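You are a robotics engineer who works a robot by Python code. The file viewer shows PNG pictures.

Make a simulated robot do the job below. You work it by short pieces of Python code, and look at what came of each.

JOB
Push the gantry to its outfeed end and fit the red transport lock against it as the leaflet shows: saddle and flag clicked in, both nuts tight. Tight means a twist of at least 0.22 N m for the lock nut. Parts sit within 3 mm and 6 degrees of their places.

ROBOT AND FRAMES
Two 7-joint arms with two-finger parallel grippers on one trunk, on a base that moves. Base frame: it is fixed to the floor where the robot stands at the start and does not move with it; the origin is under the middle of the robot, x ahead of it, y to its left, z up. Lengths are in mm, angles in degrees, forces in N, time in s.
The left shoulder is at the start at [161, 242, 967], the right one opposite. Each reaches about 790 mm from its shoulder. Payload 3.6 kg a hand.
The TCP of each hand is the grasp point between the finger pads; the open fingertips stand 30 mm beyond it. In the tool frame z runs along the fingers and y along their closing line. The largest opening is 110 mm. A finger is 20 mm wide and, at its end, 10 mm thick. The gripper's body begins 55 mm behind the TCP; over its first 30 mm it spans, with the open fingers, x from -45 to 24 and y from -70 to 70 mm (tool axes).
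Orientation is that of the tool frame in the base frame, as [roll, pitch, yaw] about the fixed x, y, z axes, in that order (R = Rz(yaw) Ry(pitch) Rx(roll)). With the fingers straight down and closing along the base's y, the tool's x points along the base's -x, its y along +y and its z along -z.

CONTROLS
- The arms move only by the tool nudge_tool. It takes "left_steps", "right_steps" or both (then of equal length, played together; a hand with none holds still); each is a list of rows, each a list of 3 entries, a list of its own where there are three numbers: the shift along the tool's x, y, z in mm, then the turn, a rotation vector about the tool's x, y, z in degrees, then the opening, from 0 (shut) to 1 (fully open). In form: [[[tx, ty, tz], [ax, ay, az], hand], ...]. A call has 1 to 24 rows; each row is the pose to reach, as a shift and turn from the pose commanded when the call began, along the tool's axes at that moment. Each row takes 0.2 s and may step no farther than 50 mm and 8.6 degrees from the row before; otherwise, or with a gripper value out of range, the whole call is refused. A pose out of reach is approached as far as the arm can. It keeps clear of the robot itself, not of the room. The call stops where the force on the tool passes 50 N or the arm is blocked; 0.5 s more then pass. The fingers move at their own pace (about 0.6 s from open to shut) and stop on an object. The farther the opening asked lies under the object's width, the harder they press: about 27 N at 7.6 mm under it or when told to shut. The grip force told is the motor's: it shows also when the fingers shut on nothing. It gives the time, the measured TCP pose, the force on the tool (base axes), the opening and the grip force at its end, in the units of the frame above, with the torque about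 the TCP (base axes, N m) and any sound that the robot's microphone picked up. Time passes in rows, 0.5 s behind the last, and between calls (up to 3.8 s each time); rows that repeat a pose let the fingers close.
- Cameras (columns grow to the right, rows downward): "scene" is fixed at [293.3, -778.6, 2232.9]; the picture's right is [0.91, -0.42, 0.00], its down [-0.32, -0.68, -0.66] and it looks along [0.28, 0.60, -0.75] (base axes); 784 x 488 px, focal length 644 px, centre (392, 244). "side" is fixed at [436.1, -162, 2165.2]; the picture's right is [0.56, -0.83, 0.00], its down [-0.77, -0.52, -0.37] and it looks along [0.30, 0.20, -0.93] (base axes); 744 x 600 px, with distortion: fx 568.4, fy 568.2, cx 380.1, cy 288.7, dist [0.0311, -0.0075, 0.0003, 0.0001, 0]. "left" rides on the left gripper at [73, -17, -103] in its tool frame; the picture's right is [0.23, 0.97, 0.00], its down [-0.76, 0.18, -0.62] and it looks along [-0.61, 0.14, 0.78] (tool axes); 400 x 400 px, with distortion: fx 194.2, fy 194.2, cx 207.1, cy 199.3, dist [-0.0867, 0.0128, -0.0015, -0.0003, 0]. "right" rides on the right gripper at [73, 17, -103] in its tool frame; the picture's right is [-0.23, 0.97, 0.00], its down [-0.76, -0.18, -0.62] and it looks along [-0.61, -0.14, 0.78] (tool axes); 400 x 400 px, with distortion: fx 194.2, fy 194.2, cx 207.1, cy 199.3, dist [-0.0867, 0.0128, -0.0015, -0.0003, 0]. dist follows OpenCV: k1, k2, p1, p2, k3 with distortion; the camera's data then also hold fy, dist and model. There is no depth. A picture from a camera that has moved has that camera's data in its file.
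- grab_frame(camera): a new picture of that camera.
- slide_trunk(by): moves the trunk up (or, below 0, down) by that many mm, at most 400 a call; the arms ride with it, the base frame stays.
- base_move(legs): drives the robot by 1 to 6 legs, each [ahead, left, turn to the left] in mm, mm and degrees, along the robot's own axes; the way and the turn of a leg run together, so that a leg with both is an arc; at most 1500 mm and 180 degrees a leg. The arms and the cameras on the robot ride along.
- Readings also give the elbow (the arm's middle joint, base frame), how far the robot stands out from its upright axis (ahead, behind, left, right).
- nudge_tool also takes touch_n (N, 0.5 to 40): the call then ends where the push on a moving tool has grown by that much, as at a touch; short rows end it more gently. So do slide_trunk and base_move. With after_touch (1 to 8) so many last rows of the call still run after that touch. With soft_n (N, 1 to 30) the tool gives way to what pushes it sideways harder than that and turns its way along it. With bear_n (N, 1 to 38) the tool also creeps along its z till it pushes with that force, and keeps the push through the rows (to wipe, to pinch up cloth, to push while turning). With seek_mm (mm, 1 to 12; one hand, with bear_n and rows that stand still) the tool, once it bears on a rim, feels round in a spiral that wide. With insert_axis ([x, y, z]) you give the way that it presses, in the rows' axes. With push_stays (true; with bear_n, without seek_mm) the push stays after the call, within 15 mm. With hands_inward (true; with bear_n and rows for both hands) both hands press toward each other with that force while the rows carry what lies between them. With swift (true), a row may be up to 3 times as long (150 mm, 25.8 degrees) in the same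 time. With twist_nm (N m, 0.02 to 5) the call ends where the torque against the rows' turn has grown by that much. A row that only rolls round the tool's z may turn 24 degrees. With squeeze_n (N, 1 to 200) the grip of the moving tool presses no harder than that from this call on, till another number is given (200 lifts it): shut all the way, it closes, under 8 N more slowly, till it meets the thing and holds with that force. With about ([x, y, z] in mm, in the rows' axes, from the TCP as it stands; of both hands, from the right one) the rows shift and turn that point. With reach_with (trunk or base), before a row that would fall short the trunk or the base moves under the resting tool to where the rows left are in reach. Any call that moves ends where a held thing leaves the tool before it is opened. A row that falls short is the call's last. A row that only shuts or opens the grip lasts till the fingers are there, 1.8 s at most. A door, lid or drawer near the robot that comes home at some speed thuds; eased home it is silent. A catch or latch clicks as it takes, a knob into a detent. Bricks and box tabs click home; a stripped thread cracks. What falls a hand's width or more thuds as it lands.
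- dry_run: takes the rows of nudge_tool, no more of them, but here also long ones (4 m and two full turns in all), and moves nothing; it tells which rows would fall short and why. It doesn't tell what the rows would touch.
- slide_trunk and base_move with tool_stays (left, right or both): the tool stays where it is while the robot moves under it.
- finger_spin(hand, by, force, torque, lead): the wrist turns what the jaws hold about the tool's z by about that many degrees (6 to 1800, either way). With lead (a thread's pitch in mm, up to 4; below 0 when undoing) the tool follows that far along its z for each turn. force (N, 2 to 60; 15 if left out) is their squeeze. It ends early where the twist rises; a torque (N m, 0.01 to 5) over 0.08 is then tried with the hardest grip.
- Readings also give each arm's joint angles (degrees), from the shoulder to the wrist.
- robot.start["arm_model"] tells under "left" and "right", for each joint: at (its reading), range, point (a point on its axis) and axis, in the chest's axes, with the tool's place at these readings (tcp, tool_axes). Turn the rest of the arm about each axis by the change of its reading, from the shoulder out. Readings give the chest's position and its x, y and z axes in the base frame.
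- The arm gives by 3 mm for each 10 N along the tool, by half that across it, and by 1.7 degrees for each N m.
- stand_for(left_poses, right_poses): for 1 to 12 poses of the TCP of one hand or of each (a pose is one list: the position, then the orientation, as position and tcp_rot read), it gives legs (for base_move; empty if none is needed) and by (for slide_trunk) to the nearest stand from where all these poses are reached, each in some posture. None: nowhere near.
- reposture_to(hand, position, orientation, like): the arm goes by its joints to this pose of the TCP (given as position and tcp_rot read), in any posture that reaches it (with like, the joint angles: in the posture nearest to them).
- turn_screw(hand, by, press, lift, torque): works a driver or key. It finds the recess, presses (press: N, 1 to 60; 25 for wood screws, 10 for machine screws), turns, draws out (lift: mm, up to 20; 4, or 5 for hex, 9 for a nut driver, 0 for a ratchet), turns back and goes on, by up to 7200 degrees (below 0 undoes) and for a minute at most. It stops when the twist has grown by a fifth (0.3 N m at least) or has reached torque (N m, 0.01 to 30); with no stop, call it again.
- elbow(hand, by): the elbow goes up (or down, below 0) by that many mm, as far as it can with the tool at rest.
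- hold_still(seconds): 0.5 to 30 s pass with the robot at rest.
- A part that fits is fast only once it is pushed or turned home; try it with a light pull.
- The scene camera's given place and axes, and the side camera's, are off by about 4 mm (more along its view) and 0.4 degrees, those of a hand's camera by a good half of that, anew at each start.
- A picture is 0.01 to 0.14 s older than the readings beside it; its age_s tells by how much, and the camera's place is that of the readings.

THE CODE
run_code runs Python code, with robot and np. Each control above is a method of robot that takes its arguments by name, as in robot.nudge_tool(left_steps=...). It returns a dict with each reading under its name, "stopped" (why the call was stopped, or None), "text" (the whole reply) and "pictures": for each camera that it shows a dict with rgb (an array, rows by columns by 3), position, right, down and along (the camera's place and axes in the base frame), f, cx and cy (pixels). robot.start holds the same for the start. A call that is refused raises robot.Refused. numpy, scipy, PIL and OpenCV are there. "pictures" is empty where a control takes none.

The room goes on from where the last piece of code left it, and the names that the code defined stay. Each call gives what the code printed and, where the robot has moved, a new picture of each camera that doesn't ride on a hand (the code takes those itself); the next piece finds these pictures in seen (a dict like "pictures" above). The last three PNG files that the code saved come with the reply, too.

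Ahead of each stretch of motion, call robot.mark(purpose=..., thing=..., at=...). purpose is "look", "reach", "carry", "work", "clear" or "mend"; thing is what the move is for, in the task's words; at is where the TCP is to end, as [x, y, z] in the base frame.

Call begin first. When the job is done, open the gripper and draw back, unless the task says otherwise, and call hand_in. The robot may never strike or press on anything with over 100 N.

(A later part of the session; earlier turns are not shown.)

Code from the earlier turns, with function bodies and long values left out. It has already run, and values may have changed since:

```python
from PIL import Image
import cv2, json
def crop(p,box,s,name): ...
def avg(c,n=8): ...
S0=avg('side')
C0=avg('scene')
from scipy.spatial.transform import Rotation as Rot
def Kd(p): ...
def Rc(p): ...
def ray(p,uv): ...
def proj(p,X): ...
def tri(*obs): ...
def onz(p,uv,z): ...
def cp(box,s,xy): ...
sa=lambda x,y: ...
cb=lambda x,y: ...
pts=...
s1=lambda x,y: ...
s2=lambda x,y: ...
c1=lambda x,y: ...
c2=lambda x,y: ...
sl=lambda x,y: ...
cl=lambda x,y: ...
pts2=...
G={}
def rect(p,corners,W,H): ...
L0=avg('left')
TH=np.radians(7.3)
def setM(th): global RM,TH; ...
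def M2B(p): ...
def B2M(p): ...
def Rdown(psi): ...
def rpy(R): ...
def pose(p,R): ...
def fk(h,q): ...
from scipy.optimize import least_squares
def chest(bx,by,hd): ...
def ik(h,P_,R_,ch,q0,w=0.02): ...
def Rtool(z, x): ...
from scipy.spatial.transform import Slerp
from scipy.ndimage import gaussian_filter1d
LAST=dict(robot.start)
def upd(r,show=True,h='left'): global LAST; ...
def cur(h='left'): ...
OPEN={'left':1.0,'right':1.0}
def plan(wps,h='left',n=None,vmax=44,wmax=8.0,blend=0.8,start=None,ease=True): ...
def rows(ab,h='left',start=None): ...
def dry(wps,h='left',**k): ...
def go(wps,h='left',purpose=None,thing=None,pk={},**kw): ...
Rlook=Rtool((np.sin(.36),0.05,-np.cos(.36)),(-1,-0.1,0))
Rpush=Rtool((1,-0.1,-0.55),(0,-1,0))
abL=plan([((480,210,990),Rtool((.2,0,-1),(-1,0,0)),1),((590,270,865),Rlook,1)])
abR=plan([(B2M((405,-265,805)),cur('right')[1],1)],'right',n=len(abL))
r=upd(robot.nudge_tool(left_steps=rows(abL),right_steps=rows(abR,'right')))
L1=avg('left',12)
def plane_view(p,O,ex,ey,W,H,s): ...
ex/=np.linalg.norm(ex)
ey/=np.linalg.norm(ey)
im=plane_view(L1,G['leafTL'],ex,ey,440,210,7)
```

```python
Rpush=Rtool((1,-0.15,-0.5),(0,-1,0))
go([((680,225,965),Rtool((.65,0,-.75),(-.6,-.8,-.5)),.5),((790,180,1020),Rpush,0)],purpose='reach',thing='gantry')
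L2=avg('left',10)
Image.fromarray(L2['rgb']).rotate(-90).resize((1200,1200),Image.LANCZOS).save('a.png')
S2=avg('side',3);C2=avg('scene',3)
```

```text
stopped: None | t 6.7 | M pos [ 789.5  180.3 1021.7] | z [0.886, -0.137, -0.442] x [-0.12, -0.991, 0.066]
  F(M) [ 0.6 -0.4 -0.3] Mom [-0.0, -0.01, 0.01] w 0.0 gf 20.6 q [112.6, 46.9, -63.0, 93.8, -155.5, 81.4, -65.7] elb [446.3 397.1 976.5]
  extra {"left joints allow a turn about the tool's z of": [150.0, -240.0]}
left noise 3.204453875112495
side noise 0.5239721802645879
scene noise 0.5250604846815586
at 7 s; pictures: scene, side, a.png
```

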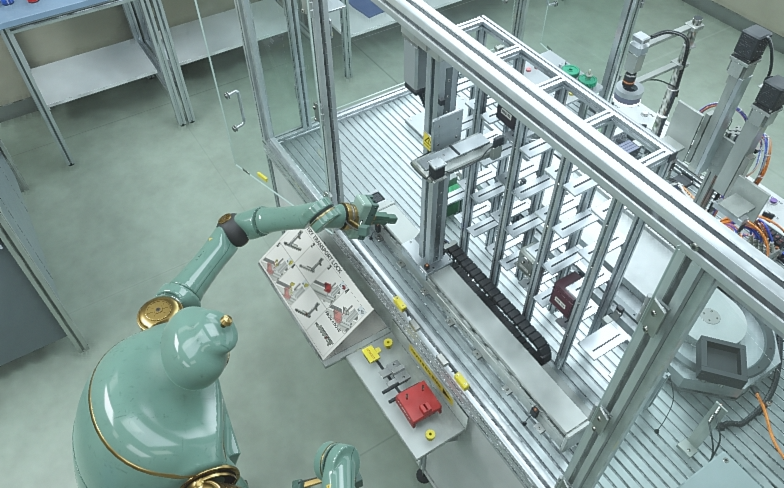

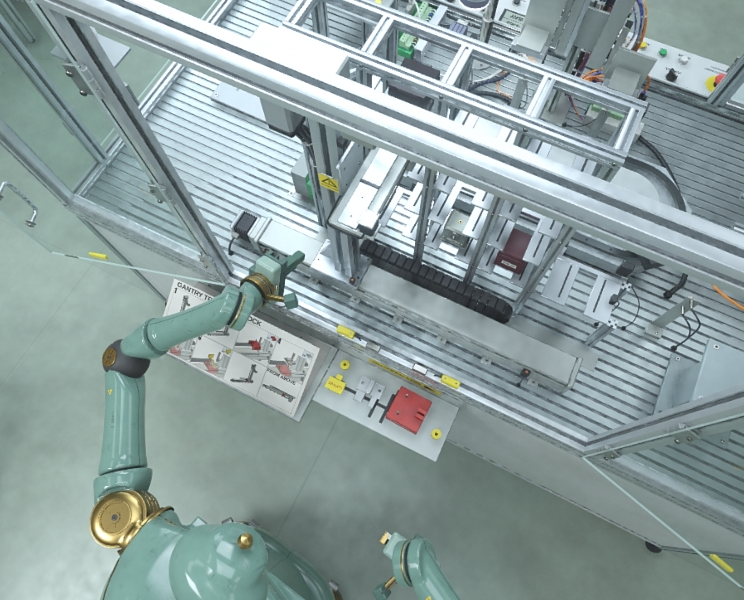

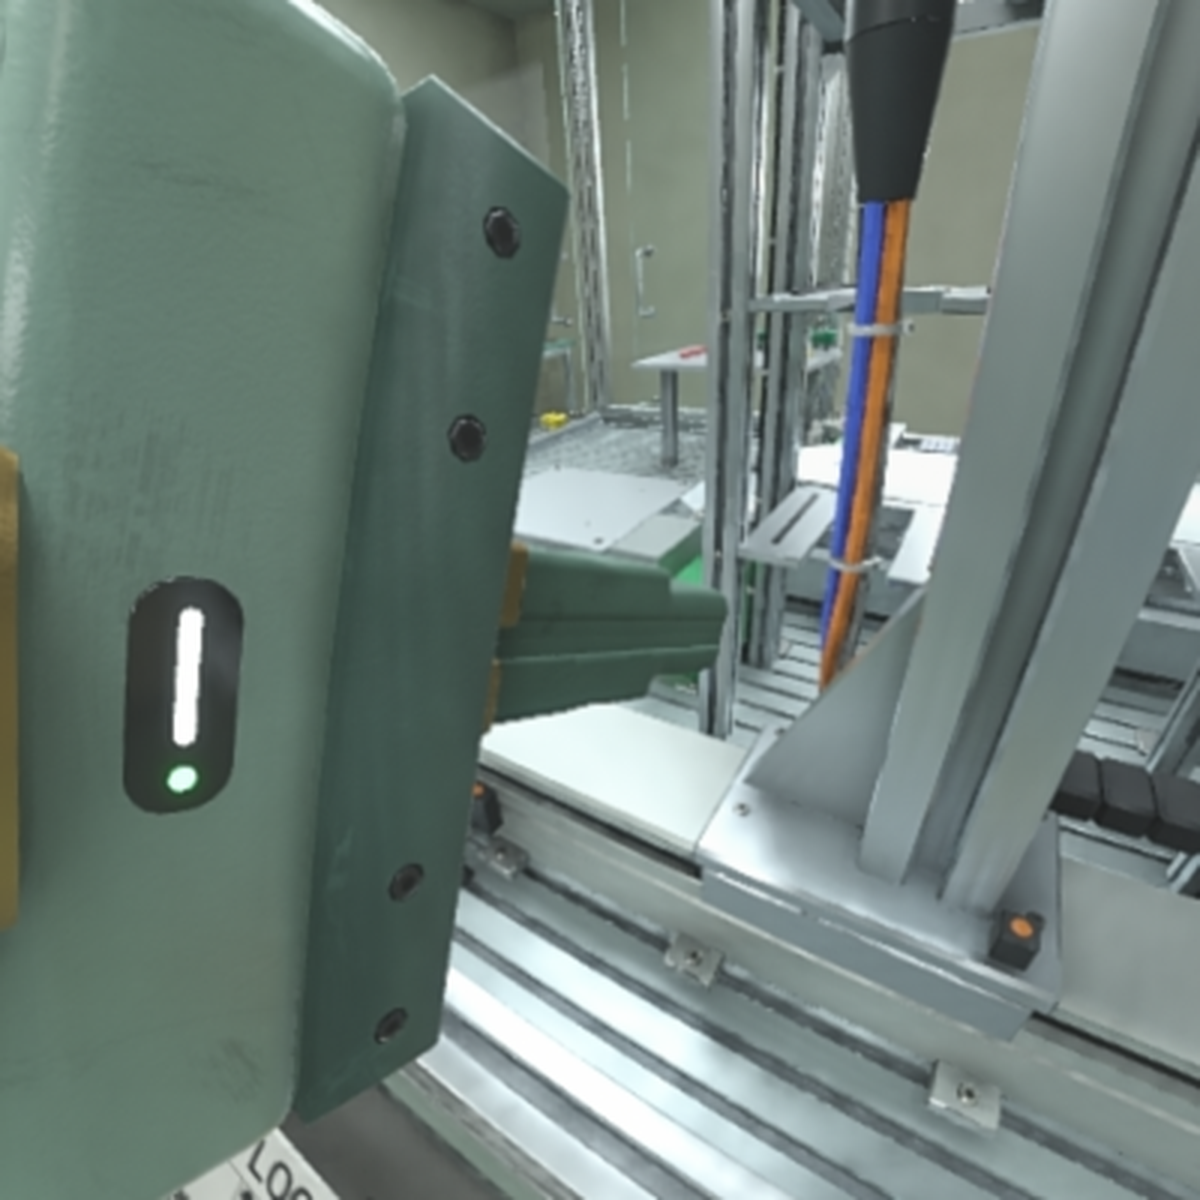

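```python
OBS={}
def add(name,p,uv): OBS.setdefault(name,[]).append((p,np.array(uv,float)))
for p in (S0,S2):p['cam']='side'
for p in (C0,C2):p['cam']='scene'
for p in (L0,L1,L2):p['cam']='left'
for k in ['nutL','nutR','sadFL','sadFR','sadNR','studF','studN','holeL','holeR','trayNR','trayNL','slot','ysw1','ysw2']:
    add(k,S0,sa(*pts[k][0]));add(k,C0,cb(*pts[k][1]))
for k in ['sensL','sensG','sensR','carNL','carScrew','railNR','labelTL','labelBR','leafTL','leafTR','leafBR','leafBL','clamp0','clamp1']:
    add(k,S0,pts2[k][0]);add(k,C0,pts2[k][1])
l2=lambda X,Y:(Y/3-.5,399-(X/3-.5))
l1=lambda X,Y:(400-X/4-.5,280-Y/4-.5)
l0=lambda X,Y:(350-X/5-.5,250-Y/5-.5)
add('sensG',L2,l2(1021,927));add('sensL',L2,l2(477,790));add('carScrew',L2,l2(742,808));add('carNL',L2,l2(697,848))
add('leafTL',L1,l1(249,190));add('leafTR',L1,l1(1572,473))
add('nutL',L0,l0(898,192));add('leafBR',L0,l0(797,437));add('leafBL',L0,l0(107,373));add('trayNR',L0,l0(1396,400))
add('clampA',L2,l2(966,1093));add('clampA',S0,s1(540,1197));add('clampB',L2,l2(694,958));add('clampB',S0,s1(376,1120));add('clampB',C0,c1(246,1054));add('clampA',C0,c2(122,307))
DEL={'side':np.zeros(6),'scene':np.zeros(6),'left':np.zeros(6)}
def fix(p,d=None):
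    d=DEL[p['cam']] if d is None else d
    R=Rc(p);q=dict(p);q['position']=np.array(p['position'])+R@d[:3];R2=R@Rot.from_rotvec(np.radians(d[3:])).as_matrix()
    q['right'],q['down'],q['along']=R2.T;return q
EXTRA=[]
def BA(show=True):
    names=[k for k in OBS if len(OBS[k])>1]
    x0=np.r_[np.concatenate([DEL[c] for c in DEL]),np.concatenate([tri(*[(fix(p),uv) for p,uv in OBS[k]])[0] for k in names])]
    sig=np.r_[[4,4,8,.4,.4,.4],[4,4,8,.4,.4,.4],[2,2,3,.22,.22,.22]]
    def f(x):
        D=dict(zip(DEL,x[:18].reshape(3,6)));X=dict(zip(names,x[18:].reshape(-1,3)));r=[x[:18]/sig];cache={}
        for k in names:
            for p,uv in OBS[k]:
                if id(p) not in cache: cache[id(p)]=fix(p,D[p['cam']])
                r.append((proj(cache[id(p)],X[k])[0]-uv)/0.45)
        for e in EXTRA: r.append(np.atleast_1d(e(D,X)))
        return np.concatenate(r)
    s=least_squares(f,x0,loss='soft_l1',f_scale=1.5)
    for c,d in zip(list(DEL),s.x[:18].reshape(3,6)):DEL[c]=d
    X=dict(zip(names,s.x[18:].reshape(-1,3)))
    sd=np.sqrt(np.diag(np.linalg.inv(s.jac.T@s.jac)))
    for i,c in enumerate(DEL):print(c,np.round(DEL[c],2).tolist(),'sd',np.round(sd[6*i:6*i+6],2).tolist())
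    if show:
        for i,k in enumerate(names):
            if show is True or k in show: print(k,B2M(X[k]),'sd',sd[18+3*i:21+3*i],[round(float(np.linalg.norm(proj(fix(p),X[k])[0]-uv)),1) for p,uv in OBS[k]])
    return X
X=BA()
def onu(p,uv,u):
    o,v=ray(fix(p),uv);o=B2M(o);v=B2M(v);return o+v*(u-o[0])/v[0]
def onv(p,uv,u):
    o,v=ray(fix(p),uv);o=B2M(o);v=B2M(v);return o+v*(u-o[1])/v[1]
def oz(p,uv,z): return B2M(onz(fix(p),uv,z))
zc=X['carScrew'][2]
a=oz(L2,l2(862,866),zc);print('mast foot',a,oz(L2,l2(990,915),zc))
print('mast edge up',onu(L2,l2(1050,0),a[0]),onu(L2,l2(928,580),a[0]))
g=oz(L2,l2(746,782),zc);print('gusset',g,onu(L2,l2(925,588),g[0]))
print('cable',B2M(tri((fix(L2),l2(880,300)),(fix(S0),s1(395,790)))[0]))
```

```text
side [-1.89, 1.19, 1.29, 0.09, 0.3, -0.01] sd [3.47, 3.39, 4.46, 0.15, 0.14, 0.18]
scene [1.1, 0.45, 2.48, 0.07, -0.29, 0.15] sd [3.46, 3.56, 6.23, 0.11, 0.12, 0.2]
left [0.25, 1.22, 1.54, 0.17, -0.05, -0.04] sd [1.23, 1.32, 2.7, 0.17, 0.15, 0.18]
nutL [692.   20.  728.5] sd [2.7 1.7 4.5] [0.1, 0.1, 0.2]
nutR [ 638.3 -262.4  729.7] sd [3.  2.3 5.6] [0.1, 0.1]
sadFL [ 705.3 -136.   739.4] sd [3.  2.2 5.6] [0.2, 0.2]
sadFR [ 702.  -220.3  741.9] sd [3.1 2.3 5.5] [0.1, 0.1]
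sadNR [ 618.8 -216.5  735.7] sd [2.9 2.3 5.6] [0.3, 0.3]
studF [ 686.8 -157.8  762.9] sd [2.9 2.2 5.4] [0.1, 0.1]
studN [ 638.7 -156.2  762.5] sd [2.7 2.2 5.4] [0.1, 0.2]
holeL [673.6 -39.8 713.6] sd [2.8 2.3 5.8] [0.1, 0.1]
holeR [673.6 -88.4 717.4] sd [2.8 2.2 5.7] [0.0, 0.0]
trayNR [ 581.1 -288.8  700.2] sd [2.8 2.3 4.5] [0.2, 0.2, 0.1]
trayNL [580.   59.1 693.5] sd [2.4 2.6 6.1] [0.3, 0.3]
slot [ 659.3 -208.2  764.1] sd [2.9 2.2 5.4] [0.1, 0.1]
ysw1 [ 741.8 -252.4  861. ] sd [3.1 2.2 4.9] [0.2, 0.2]
ysw2 [ 739.5 -224.3  865.3] sd [3.  2.2 4.9] [0.2, 0.3]
sensL [841.6 315.1 849.6] sd [2.8 3.2 4.4] [0.1, 0.1, 0.1]
sensG [850.   73.6 901.9] sd [2.6 1.4 2.7] [0.1, 0.1, 0.0]
sensR [ 843.  -388.   851.3] sd [3.7 2.5 5.1] [0.1, 0.1]
carNL [842.2 184.9 883.6] sd [2.9 1.9 3.7] [0.2, 0.2, 0.1]
carScrew [864.7 174.8 890.9] sd [2.9 1.8 3.3] [0.2, 0.2, 0.1]
railNR [ 845.8 -479.6  885.5] sd [4.  2.8 5.2] [0.3, 0.3]
labelTL [ 860.5  126.3 1312. ] sd [3.  3.2 4.2] [0.1, 0.1]
labelBR [ 849.9   81.6 1293.5] sd [2.9 2.9 4.1] [0.1, 0.2]
leafTL [679.4 496.6 821.8] sd [2.1 2.5 2.6] [0.1, 0.2, 0.0]
leafTR [682.7  77.7 821.6] sd [2.2 1.6 2.5] [0.5, 0.1, 0.2]
leafBR [518.6  76.2 709.3] sd [2.2 1.8 4.7] [0.4, 0.2, 0.3]
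leafBL [516.9 496.6 705.9] sd [2.1 4.2 6.1] [0.1, 0.1, 0.2]
clamp0 [ 840.  -416.3  810.1] sd [3.9 2.6 5.4] [0.1, 0.1]
clamp1 [ 840.7 -297.   806.9] sd [3.6 2.3 5.3] [0.0, 0.0]
clampA [838.8  63.3 807.2] sd [2.7 1.4 3.3] [0.1, 0.2, 0.2]
clampB [839.3 182.9 804.8] sd [3.  2.  4.6] [0.1, 0.2, 0.2]
mast foot [859.2 124.6 890.9] [859.2  80.5 890.9]
mast edge up [ 859.2  126.5 1129.4] [ 859.2  127.4 1011. ]
gusset [879.3 178.8 890.9] [879.3 128.2 998.9]
cable [ 928.   173.9 1079.9]
at 7 s; pictures: none, as the robot has not moved
```

```python
def track(seq,ch,q,h='left',steps=5,show=True):
    p,R,_=fk(h,q);p=ch[1]@p+ch[0];R=ch[1]@R;R=Rot.from_matrix(R).as_matrix()
    for nm,P_,R_ in seq:
        sl_=Slerp([0,1],Rot.from_matrix([R,R_]));em=0
        for t in np.linspace(0,1,steps+1)[1:]:
            q,e,pp=ik(h,p+(M2B(P_)-p)*t,sl_(t).as_matrix(),ch,q);em=max(em,e)
        p=M2B(P_);R=R_
        if show:print(nm,q,round(em,1),'elbow',B2M(pp[3]))
    return q
for (bu,bv,hd) in [(176,-372,-20),(160,-330,-20)]:
    b=M2B((bu,bv,0));q=np.array(LAST['left_joint angles'])
    for t in np.linspace(0,1,6)[1:]:
        ch=chest(b[0]*t,b[1]*t,(hd+7.3)*t);q,e,pp=ik('left',*cur(),ch,q)
    print('stand',bu,bv,hd,q,e)
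    q=track([('p0',(855,140,1033),Rpush),('p1',(855,-80,1033),Rpush),('p2',(855,-330,1033),Rpush),('sad',(660,-176,760),Rdown(270)),('ov',(700,-176,950),Rdown(0)),('sadP',(882,-230,900),Rdown(90)),('far',(906,-255,945),Rdown(45)),
    ('ov',(660,-100,900),Rdown(270)),('flag',(614,17,736),Rtool((1,0,-1),(-1,0,-1))),('ov',(700,-100,950),Rtool((1,0,-1),(0,-1,0))),('flagP',(866,-200,955),Rtool((1,0,-1),(1,0,1)))],ch,q)
```

```text
stand 176 -372 -20 [ 119.1  118.7  -65.1   85.6  -90.6   71.1 -129.4] 0.00827629371200248
p0 [ 115.8  108.8  -62.5   84.3  -97.5   67.7 -119.5] 0.0 elbow [439.5 111.  976.5]
p1 [ 113.3  100.2  -59.   120.5 -129.7   74.2  -71. ] 0.0 elbow [485.1 102.7 981.4]
p2 [ 132.4   57.6  -80.9  124.  -164.   108.4  -47.7] 0.0 elbow [ 660.8  -28.8 1033.5]
sad [ 112.    91.1  -92.8  141.4 -126.7  105.9  -53.1] 0.0 elbow [536.   85.2 964.5]
ov [ 136.    78.6  -78.5  122.4 -132.2  154.7    3.8] 0.0 elbow [ 585.8   54.  1006.4]
sadP [ 114.1   53.4  -67.8   82.  -152.9  148.    78. ] 0.0 elbow [682.5 -51.1 980.4]
far [ 127.6   45.6  -81.4   68.5 -144.7  144.6   31.7] 0.0 elbow [ 693.4  -89.1 1029.8]
ov [ 132.7   99.2  -79.2  131.9 -134.1  151.2  -96.4] 0.0 elbow [493.5 100.7 964.3]
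flag [  92.   147.  -113.8  142.6 -162.5   19.1 -124.1] 33.3 elbow [ 252.8   60.4 1044.9]
ov [ 66.6 147.  -36.1 144.  -91.3  43.1 -53.8] 34.5 elbow [ 324.    26.1 1166.1]
flagP [  15.6  128.6   11.4  121.  -117.3   60.    58.9] 1.9 elbow [ 541.3    6.5 1159.8]
stand 160 -330 -20 [ 118.5  118.3  -65.8   93.8  -93.9   66.6 -118.6] 0.007248857792858686
p0 [ 114.8  107.1  -62.5   90.7 -102.3   65.  -109.2] 0.0 elbow [433.1 151.8 978.1]
p1 [ 113.    92.2  -58.6  120.9 -138.1   80.2  -66.5] 0.0 elbow [510.6 130.9 981.5]
p2 [ 135.3   49.6  -86.7  117.4 -164.   106.1  -43.2] 0.0 elbow [ 661.1  -23.8 1052.1]
sad [ 113.5   80.6  -94.1  138.2 -126.4  105.8  -45.8] 0.0 elbow [570.2  98.9 964.6]
ov [ 135.9   70.6  -80.9  119.2 -126.5  146.9   14.5] 0.0 elbow [ 600.6   68.4 1020.9]
sadP [ 117.6   46.4  -73.2   75.3 -147.8  142.2   83.4] 0.0 elbow [682.2 -44.6 992.5]
far [ 129.1   37.4  -85.4   59.5 -139.7  139.4   34.8] 0.0 elbow [ 687.8  -89.4 1041.2]
ov [ 141.1   90.7  -89.8  131.3 -127.9  144.   -82.8] 0.0 elbow [519.5 127.2 978.4]
flag [  95.1  141.4 -114.2  144.  -164.    24.  -123.4] 46.1 elbow [ 258.8  119.  1026. ]
ov [ 54.1 147.  -23.5 144.  -94.6  41.6 -38.9] 48.5 elbow [ 351.3   47.3 1199.2]
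flagP [   6.7  136.4   17.6  116.9 -114.7   56.9   65.3] 0.0 elbow [ 549.8    5.8 1181.1]
at 7 s; pictures: none, as the robot has not moved
```

```python
R1=avg('right',4)
Image.fromarray(R1['rgb']).rotate(180).resize((900,900),Image.LANCZOS).save('a.png')
for uv in [(0,0),(0,60),(0,150),(0,260)]: print(uv,B2M(onz(R1,uv,0)))
```

```text
right noise 2.1919774365613787
(0, 0) [-134.  -915.1   -0. ]
(0, 60) [  -13.4 -1084.9     0. ]
(0, 150) [  262.7 -1471.6     0. ]
(0, 260) [  978.4 -2579.9     0. ]
at 7 s; pictures: a.png
```

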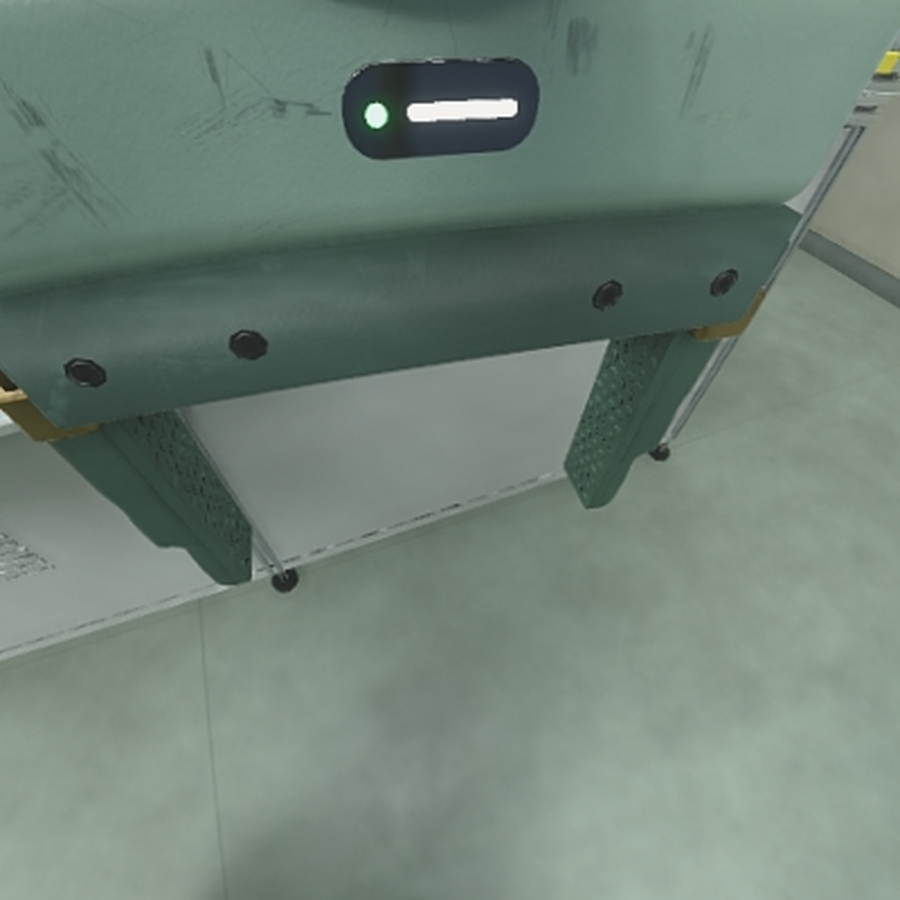

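```python
def leg_to(bu,bv,hd):
    x,y,h=LAST['robot x, y, heading'];t=M2B((bu,bv,0))[:2]-[x,y];dth=np.radians(hd+np.degrees(TH)-h)
    a=-np.radians(h)-dth/2;d=np.array([[np.cos(a),-np.sin(a)],[np.sin(a),np.cos(a)]])@t/np.sinc(dth/2/np.pi)
    return [float(d[0]),float(d[1]),float(np.degrees(dth))]
lg=leg_to(160,-372,-20);print(lg)
robot.mark(purpose='reach',thing='gantry',at=cur()[0].tolist())
r=upd(robot.base_move(legs=[lg],tool_stays='left'));print(r['robot x, y, heading'],r['chest position'],r['chest axes'])
def snap(c,n=8):
    ims=[]
    for i in range(n):
        p=robot.grab_frame(camera=c)['pictures'][c]; ims.append(p['rgb'].astype(float))
    p=dict(p);p['rgb']=np.clip(np.mean(ims,0),0,255).astype(np.uint8);p['cam']=c;p['tcp']=cur();return p
L3=snap('left')
Image.fromarray(L3['rgb']).rotate(-90).resize((1200,1200),Image.LANCZOS).save('a.png')
```

```text
[241.9092998807517, -326.72240564474157, -12.7]
stopped: None | t 15.5 | M pos [ 791.8  182.6 1021.4] | z [0.889, -0.127, -0.439] x [-0.111, -0.992, 0.061]
  F(M) [-0.1  0.3 -0.3] Mom [-0.0, -0.03, -0.02] w 0.0 gf 20.7 q [110.1, 118.2, -62.5, 83.5, -83.9, 64.9, -129.0] elb [376.3 113.4 983.5]
[207.5, -350.7, -12.6] [346.4, -380.3, 974.7] [[0.8959, -0.2009, -0.3962], [0.2187, 0.9758, -0.0003], [0.3867, -0.0864, 0.9182]]
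at 15 s; pictures: scene, side, a.png
```

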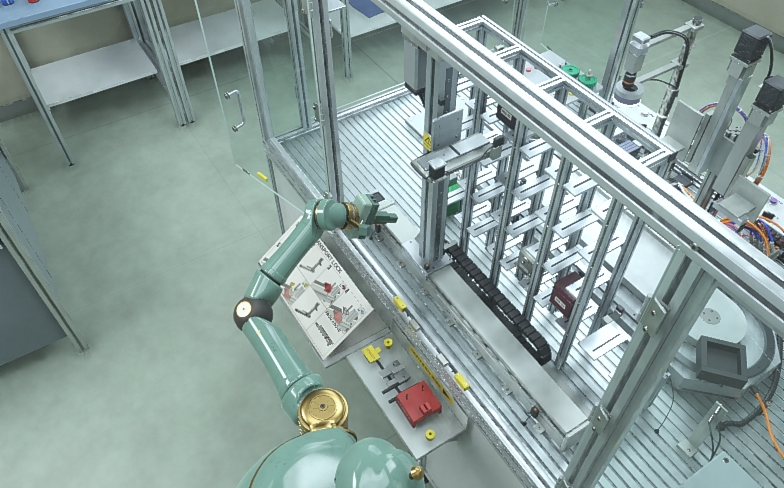

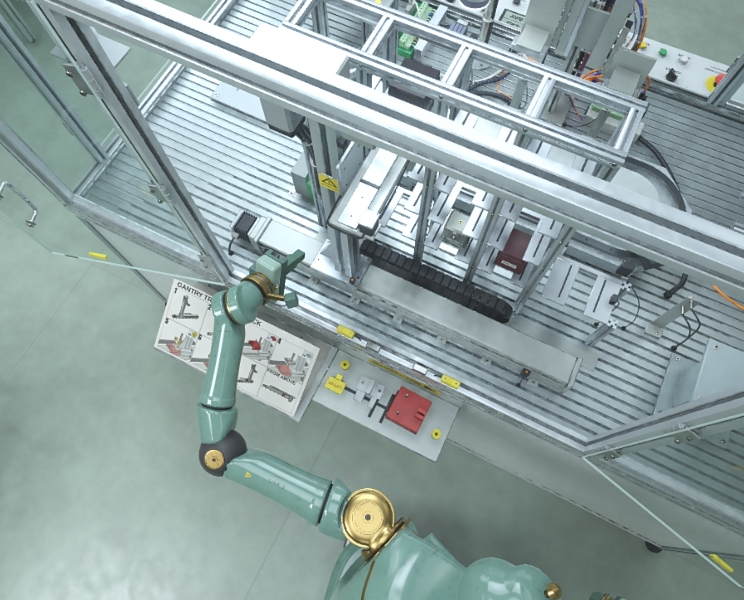

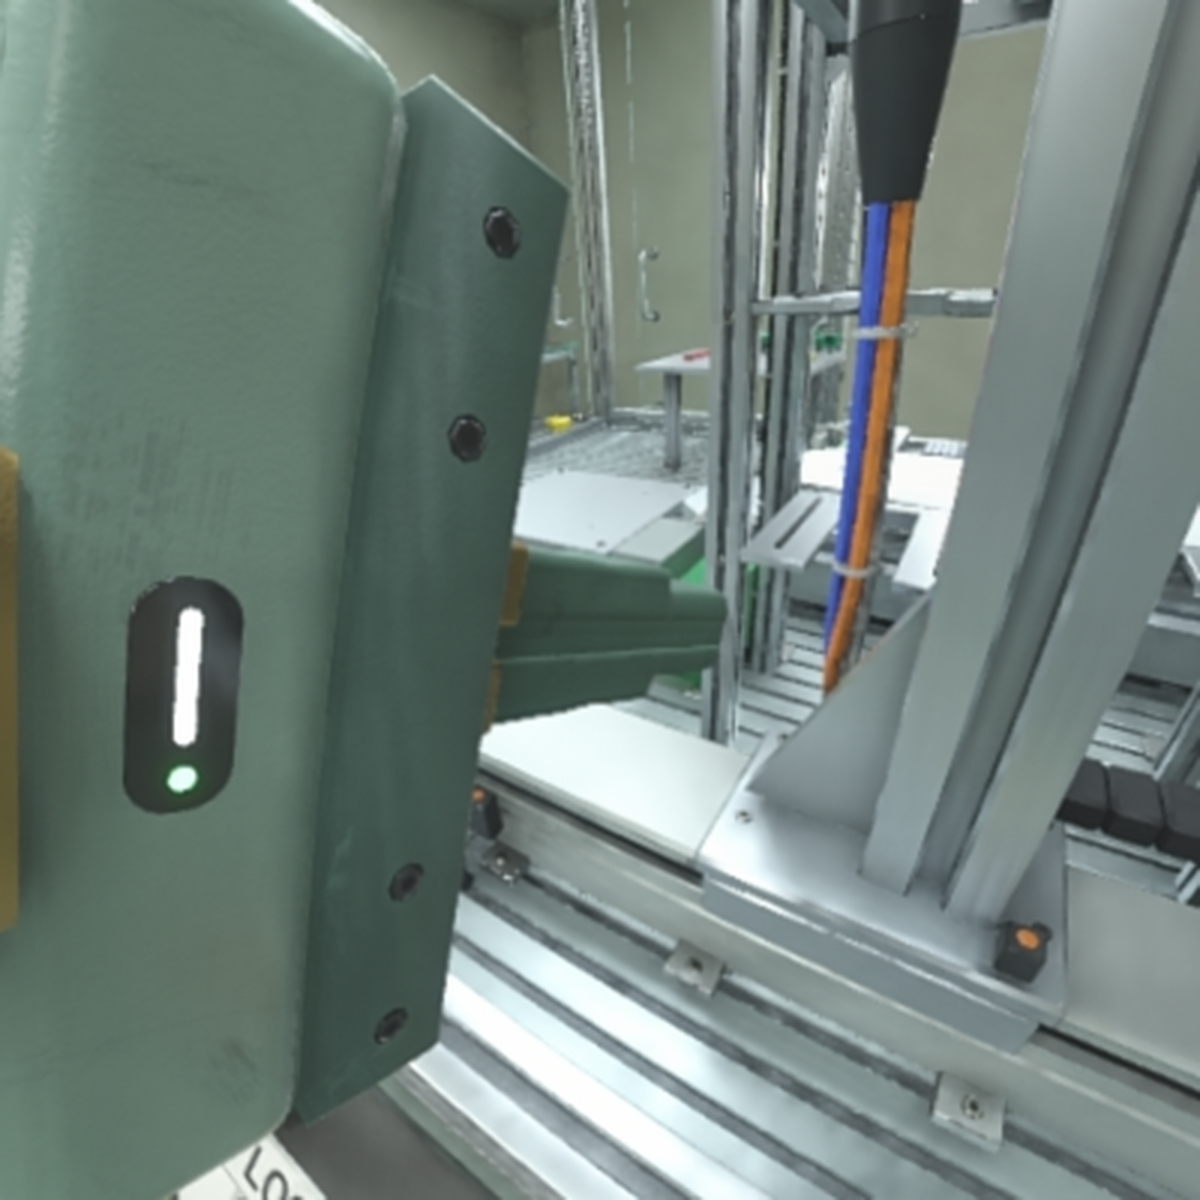

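```python
go([((852,156,1033),Rpush,0)],purpose='reach',thing='gantry',pk=dict(vmax=25))
L4=snap('left');S4=snap('side',3)
Image.fromarray(L4['rgb']).rotate(-90).resize((1200,1200),Image.LANCZOS).save('a.png')
crop(S4,(250,190,390,330),7,'b.png')
dry([((853,-340,1033),Rpush,0)])
```

```text
stopped: None | t 16.9 | M pos [ 853.3  155.1 1032.3] | z [0.886, -0.136, -0.444] x [-0.122, -0.991, 0.061]
  F(M) [-0.4  0.2  0. ] Mom [0.01, -0.0, -0.02] w 0.0 gf 21.0 q [103.3, 108.3, -55.2, 78.5, -89.3, 64.0, -123.6] elb [430.4 109.5 994.6]
  extra {"left joints allow a turn about the tool's z of": [40.0, -290.0]}
14 rows: every row is in reach
at 17 s; pictures: scene, side, a.png, b.png
```

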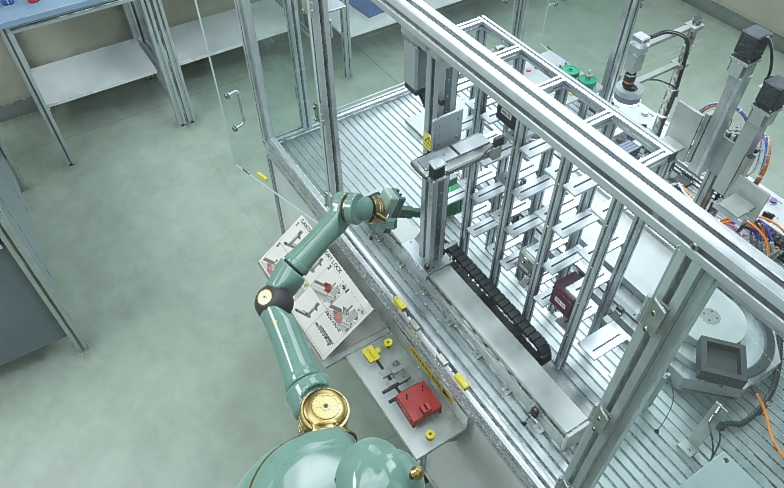

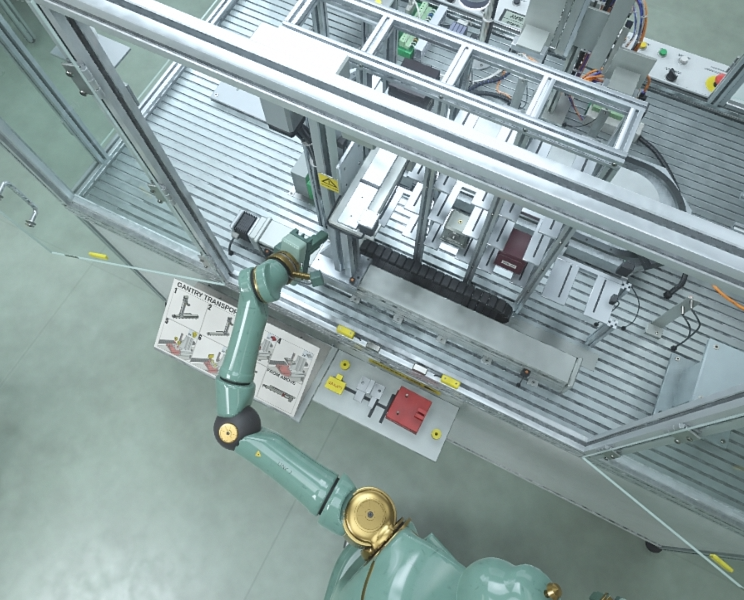

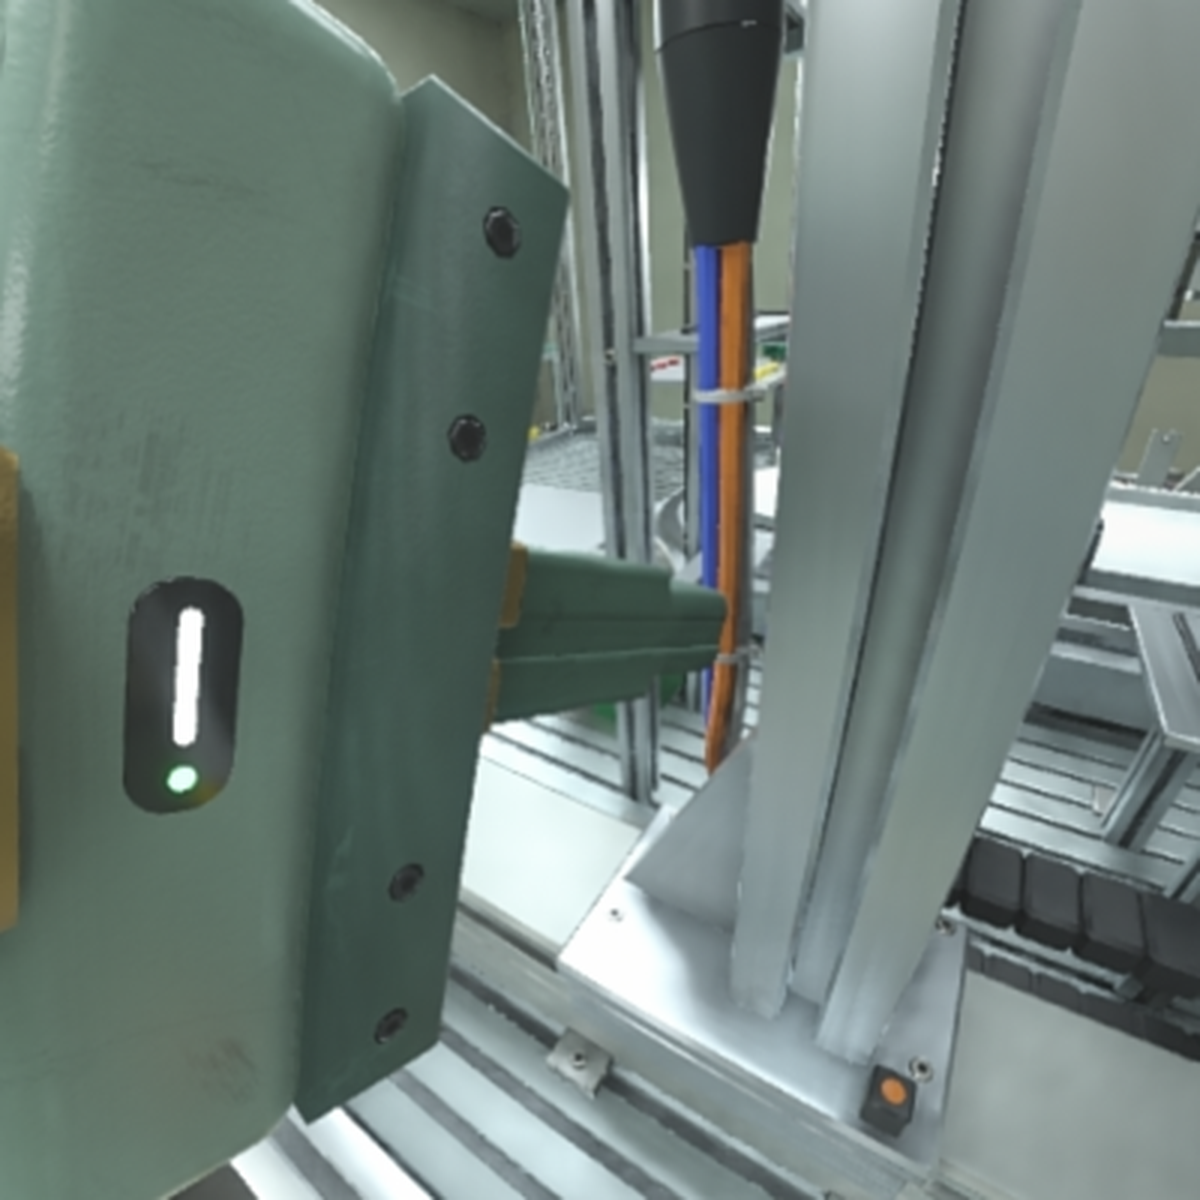

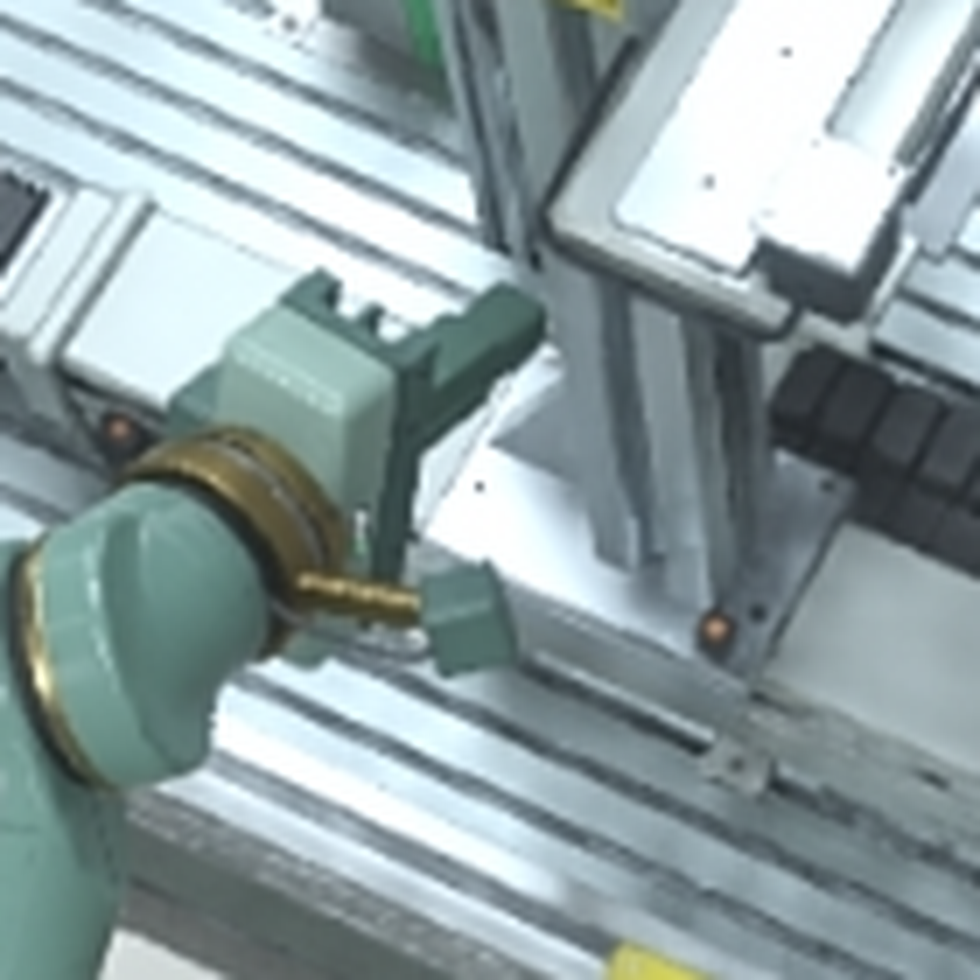

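```python
add('sensG',L4,l2(893,1090));add('carScrew',L4,l2(615,914));add('carNL',L4,l2(558,960));add('clampB',L4,l2(579,1060))
add('gusFoot',L2,l2(746,782));add('gusFoot',L4,l2(623,879));add('gusFoot',S4,cp((250,190),7,(493,443)))
add('sleeve',L2,l2(887,202));add('sleeve',L4,l2(724,244))
add('tie',L2,l2(876,330));add('tie',L4,l2(724,398))
add('mastFoot',L2,l2(862,866));add('mastFoot',L4,l2(733,1000));add('mastFoot',S4,cp((250,190),7,(598,557)))
X=BA(['sensG','carScrew','carNL','gusFoot','sleeve','tie','mastFoot','sensR','sensL'])
def line(d,steps,o=None,h='left',start=None):
    p,R=start if start else cur(h); d=M2B(d);o=OPEN[h] if o is None else o
    return [(p+d*s,R,o) for s in np.cumsum(steps)]
def run(ab,purpose=None,thing=None,h='left',start=None,**kw):
    if purpose: robot.mark(purpose=purpose,thing=thing,at=[float(x) for x in ab[-1][0]])
    r=robot.nudge_tool(**{h+'_steps':rows(ab,h,start)},**kw);OPEN[h]=ab[-1][2];return upd(r,h=h)
st=[6,6,5,6,9,13,17]+[21]*13+[17,13,9,5];print(sum(st))
r=run(line((0.002,-1,0),st),'work','gantry')
L5=snap('left');Image.fromarray(L5['rgb']).rotate(-90).resize((1200,1200),Image.LANCZOS).save('a.png')
```

```text
side [-3.41, 1.91, 7.58, 0.08, 0.26, -0.18] sd [3.74, 3.48, 4.5, 0.15, 0.15, 0.18]
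scene [0.21, -0.43, 11.31, 0.07, -0.35, -0.0] sd [3.41, 3.55, 6.8, 0.11, 0.12, 0.19]
left [0.61, 1.05, 0.33, -0.01, -0.11, -0.27] sd [1.23, 1.3, 2.52, 0.14, 0.15, 0.16]
sensL [838.7 313.7 852.2] sd [2.6 3.1 4.2] [0.3, 0.4, 0.4]
sensG [847.   74.3 905.7] sd [2.1 1.3 2.3] [0.3, 0.1, 0.2, 0.2]
sensR [ 841.2 -384.   855.3] sd [3.5 2.6 5. ] [0.1, 0.1]
carNL [837.3 183.4 890.1] sd [2.1 1.7 2.9] [0.2, 0.4, 0.5, 0.5]
carScrew [860.5 173.7 895.7] sd [2.2 1.6 2.7] [0.1, 0.3, 0.2, 0.1]
gusFoot [876.3 178.6 894.1] sd [2.6 1.8 3.4] [0.6, 0.9, 0.6]
sleeve [ 910.5  160.2 1104.6] sd [3.  1.9 1.9] [0.7, 0.5]
tie [ 908.1  158.4 1069.3] sd [2.9 1.8 1.9] [0.1, 0.1]
mastFoot [852.9 123.9 897.9] sd [2.3 1.4 2.9] [0.5, 0.7, 0.6]
379
stopped: None | t 22.0 | M pos [ 852.7 -219.2 1032.9] | z [0.888, -0.124, -0.442] x [-0.11, -0.992, 0.059]
  F(M) [-1.  10.1  1.5] Mom [0.13, 0.02, 0.27] w 0.0 gf 20.4 q [101.9, 72.6, -44.0, 125.7, -160.7, 105.1, -65.4] elb [603.5  37.1 966.1]
  extra {"left joints allow a turn about the tool's z of": [110.0, -240.0]}
at 22 s; pictures: scene, side, a.png
```

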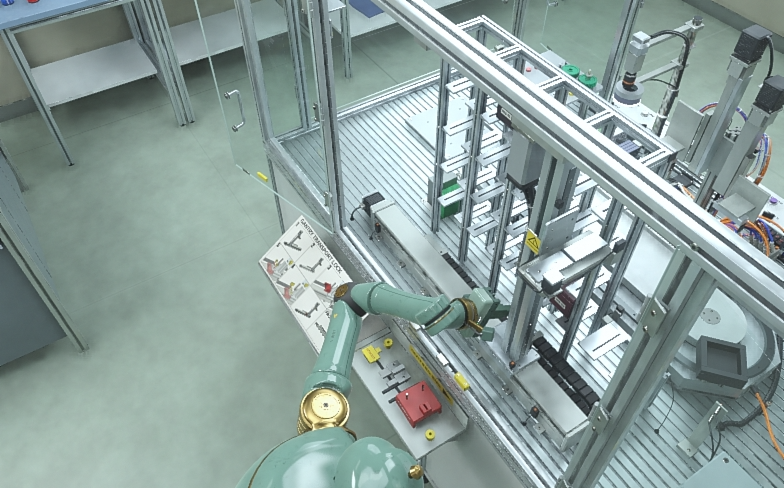

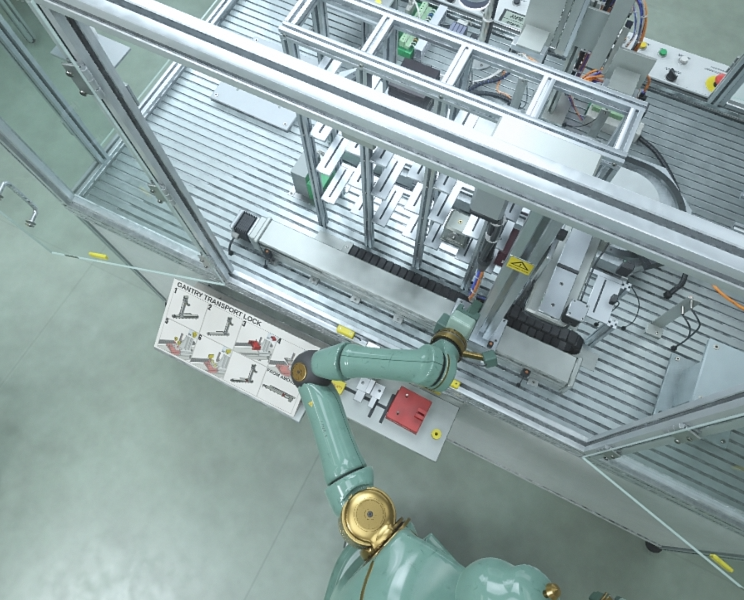

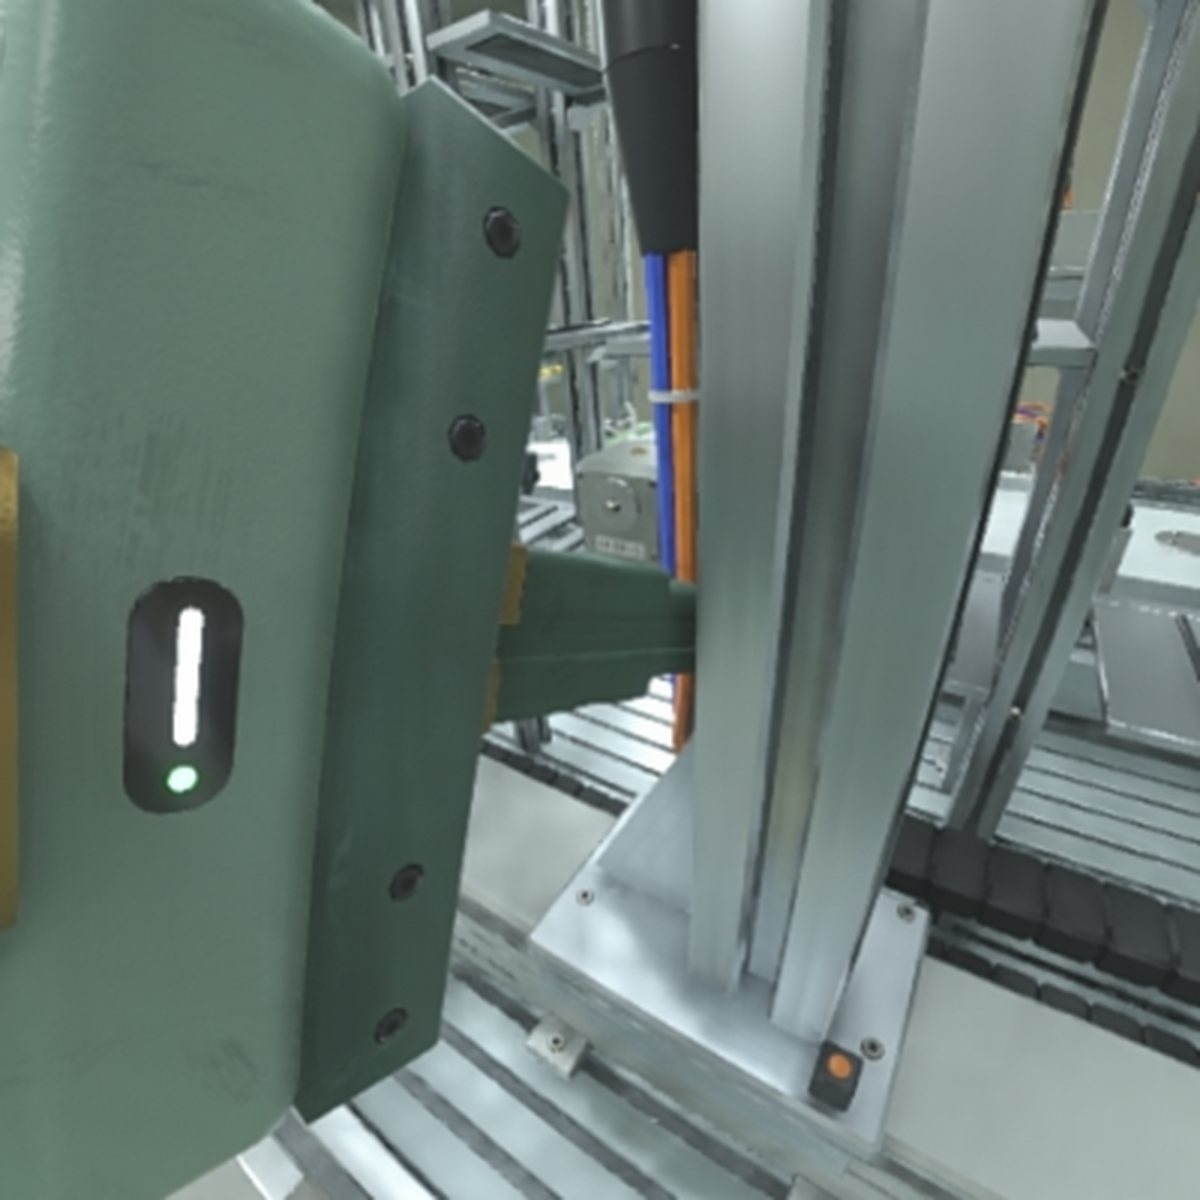

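```python
r=run(line((0.002,-1,0),[8]*23),'work','gantry',touch_n=14)
print(r['text'][:400])
L6=snap('left');Image.fromarray(L6['rgb']).rotate(-90).resize((1200,1200),Image.LANCZOS).save('a.png')
S6=snap('side',3);C6=snap('scene',3)
crop(S6,(440,260,620,420),6,'b.png')
```

```text
stopped: stopped in row 15 (left hand): the force on the tool changed by as much as was asked; the commanded pose now lies on the row's line, as far along as the tool got | t 27.1 | M pos [ 854.2 -317.5 1033. ] | z [0.888, -0.113, -0.445] x [-0.097, -0.994, 0.058]
  F(M) [-1.2  8.7  1.1] Mom [0.14, 0.0, 0.2] w 0.0 gf 20.9 q [131.0, 58.4, -79.2, 122.3, -164.5, 108.3, -49.6] elb [ 647.3  -25.4 1026.9]
  extra {"left joints allow a turn about the tool's z of": [140.0, -220.0], 'stopped in row 15 (left hand)': "the force on the tool changed by as much as was asked; the commanded pose now lies on the row's line, as far along as the tool got"}
clock: 27.1
left_position: [887.6, -206.4, 1033.0]
left_tcp_rot: [-116.5, -3.3, -88.3]
left_contact_force: [-2.3, 8.5, 1.1]
left_moment: [0.14, 0.02, 0.2]
left_gripper_width: 0.0
left_gripper_force: 20.9
left_joint angles: [131.0, 58.4, -79.2, 122.3, -164.5, 108.3, -49.6]
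left_elbow: [645.3, 57.1, 1026.9]
right_position: [544.0, -692.9, 805.7]
right_tcp_rot: [179.9, 0.0, 167.3]
right_contact_force
at 27 s; pictures: scene, side, a.png, b.png
```

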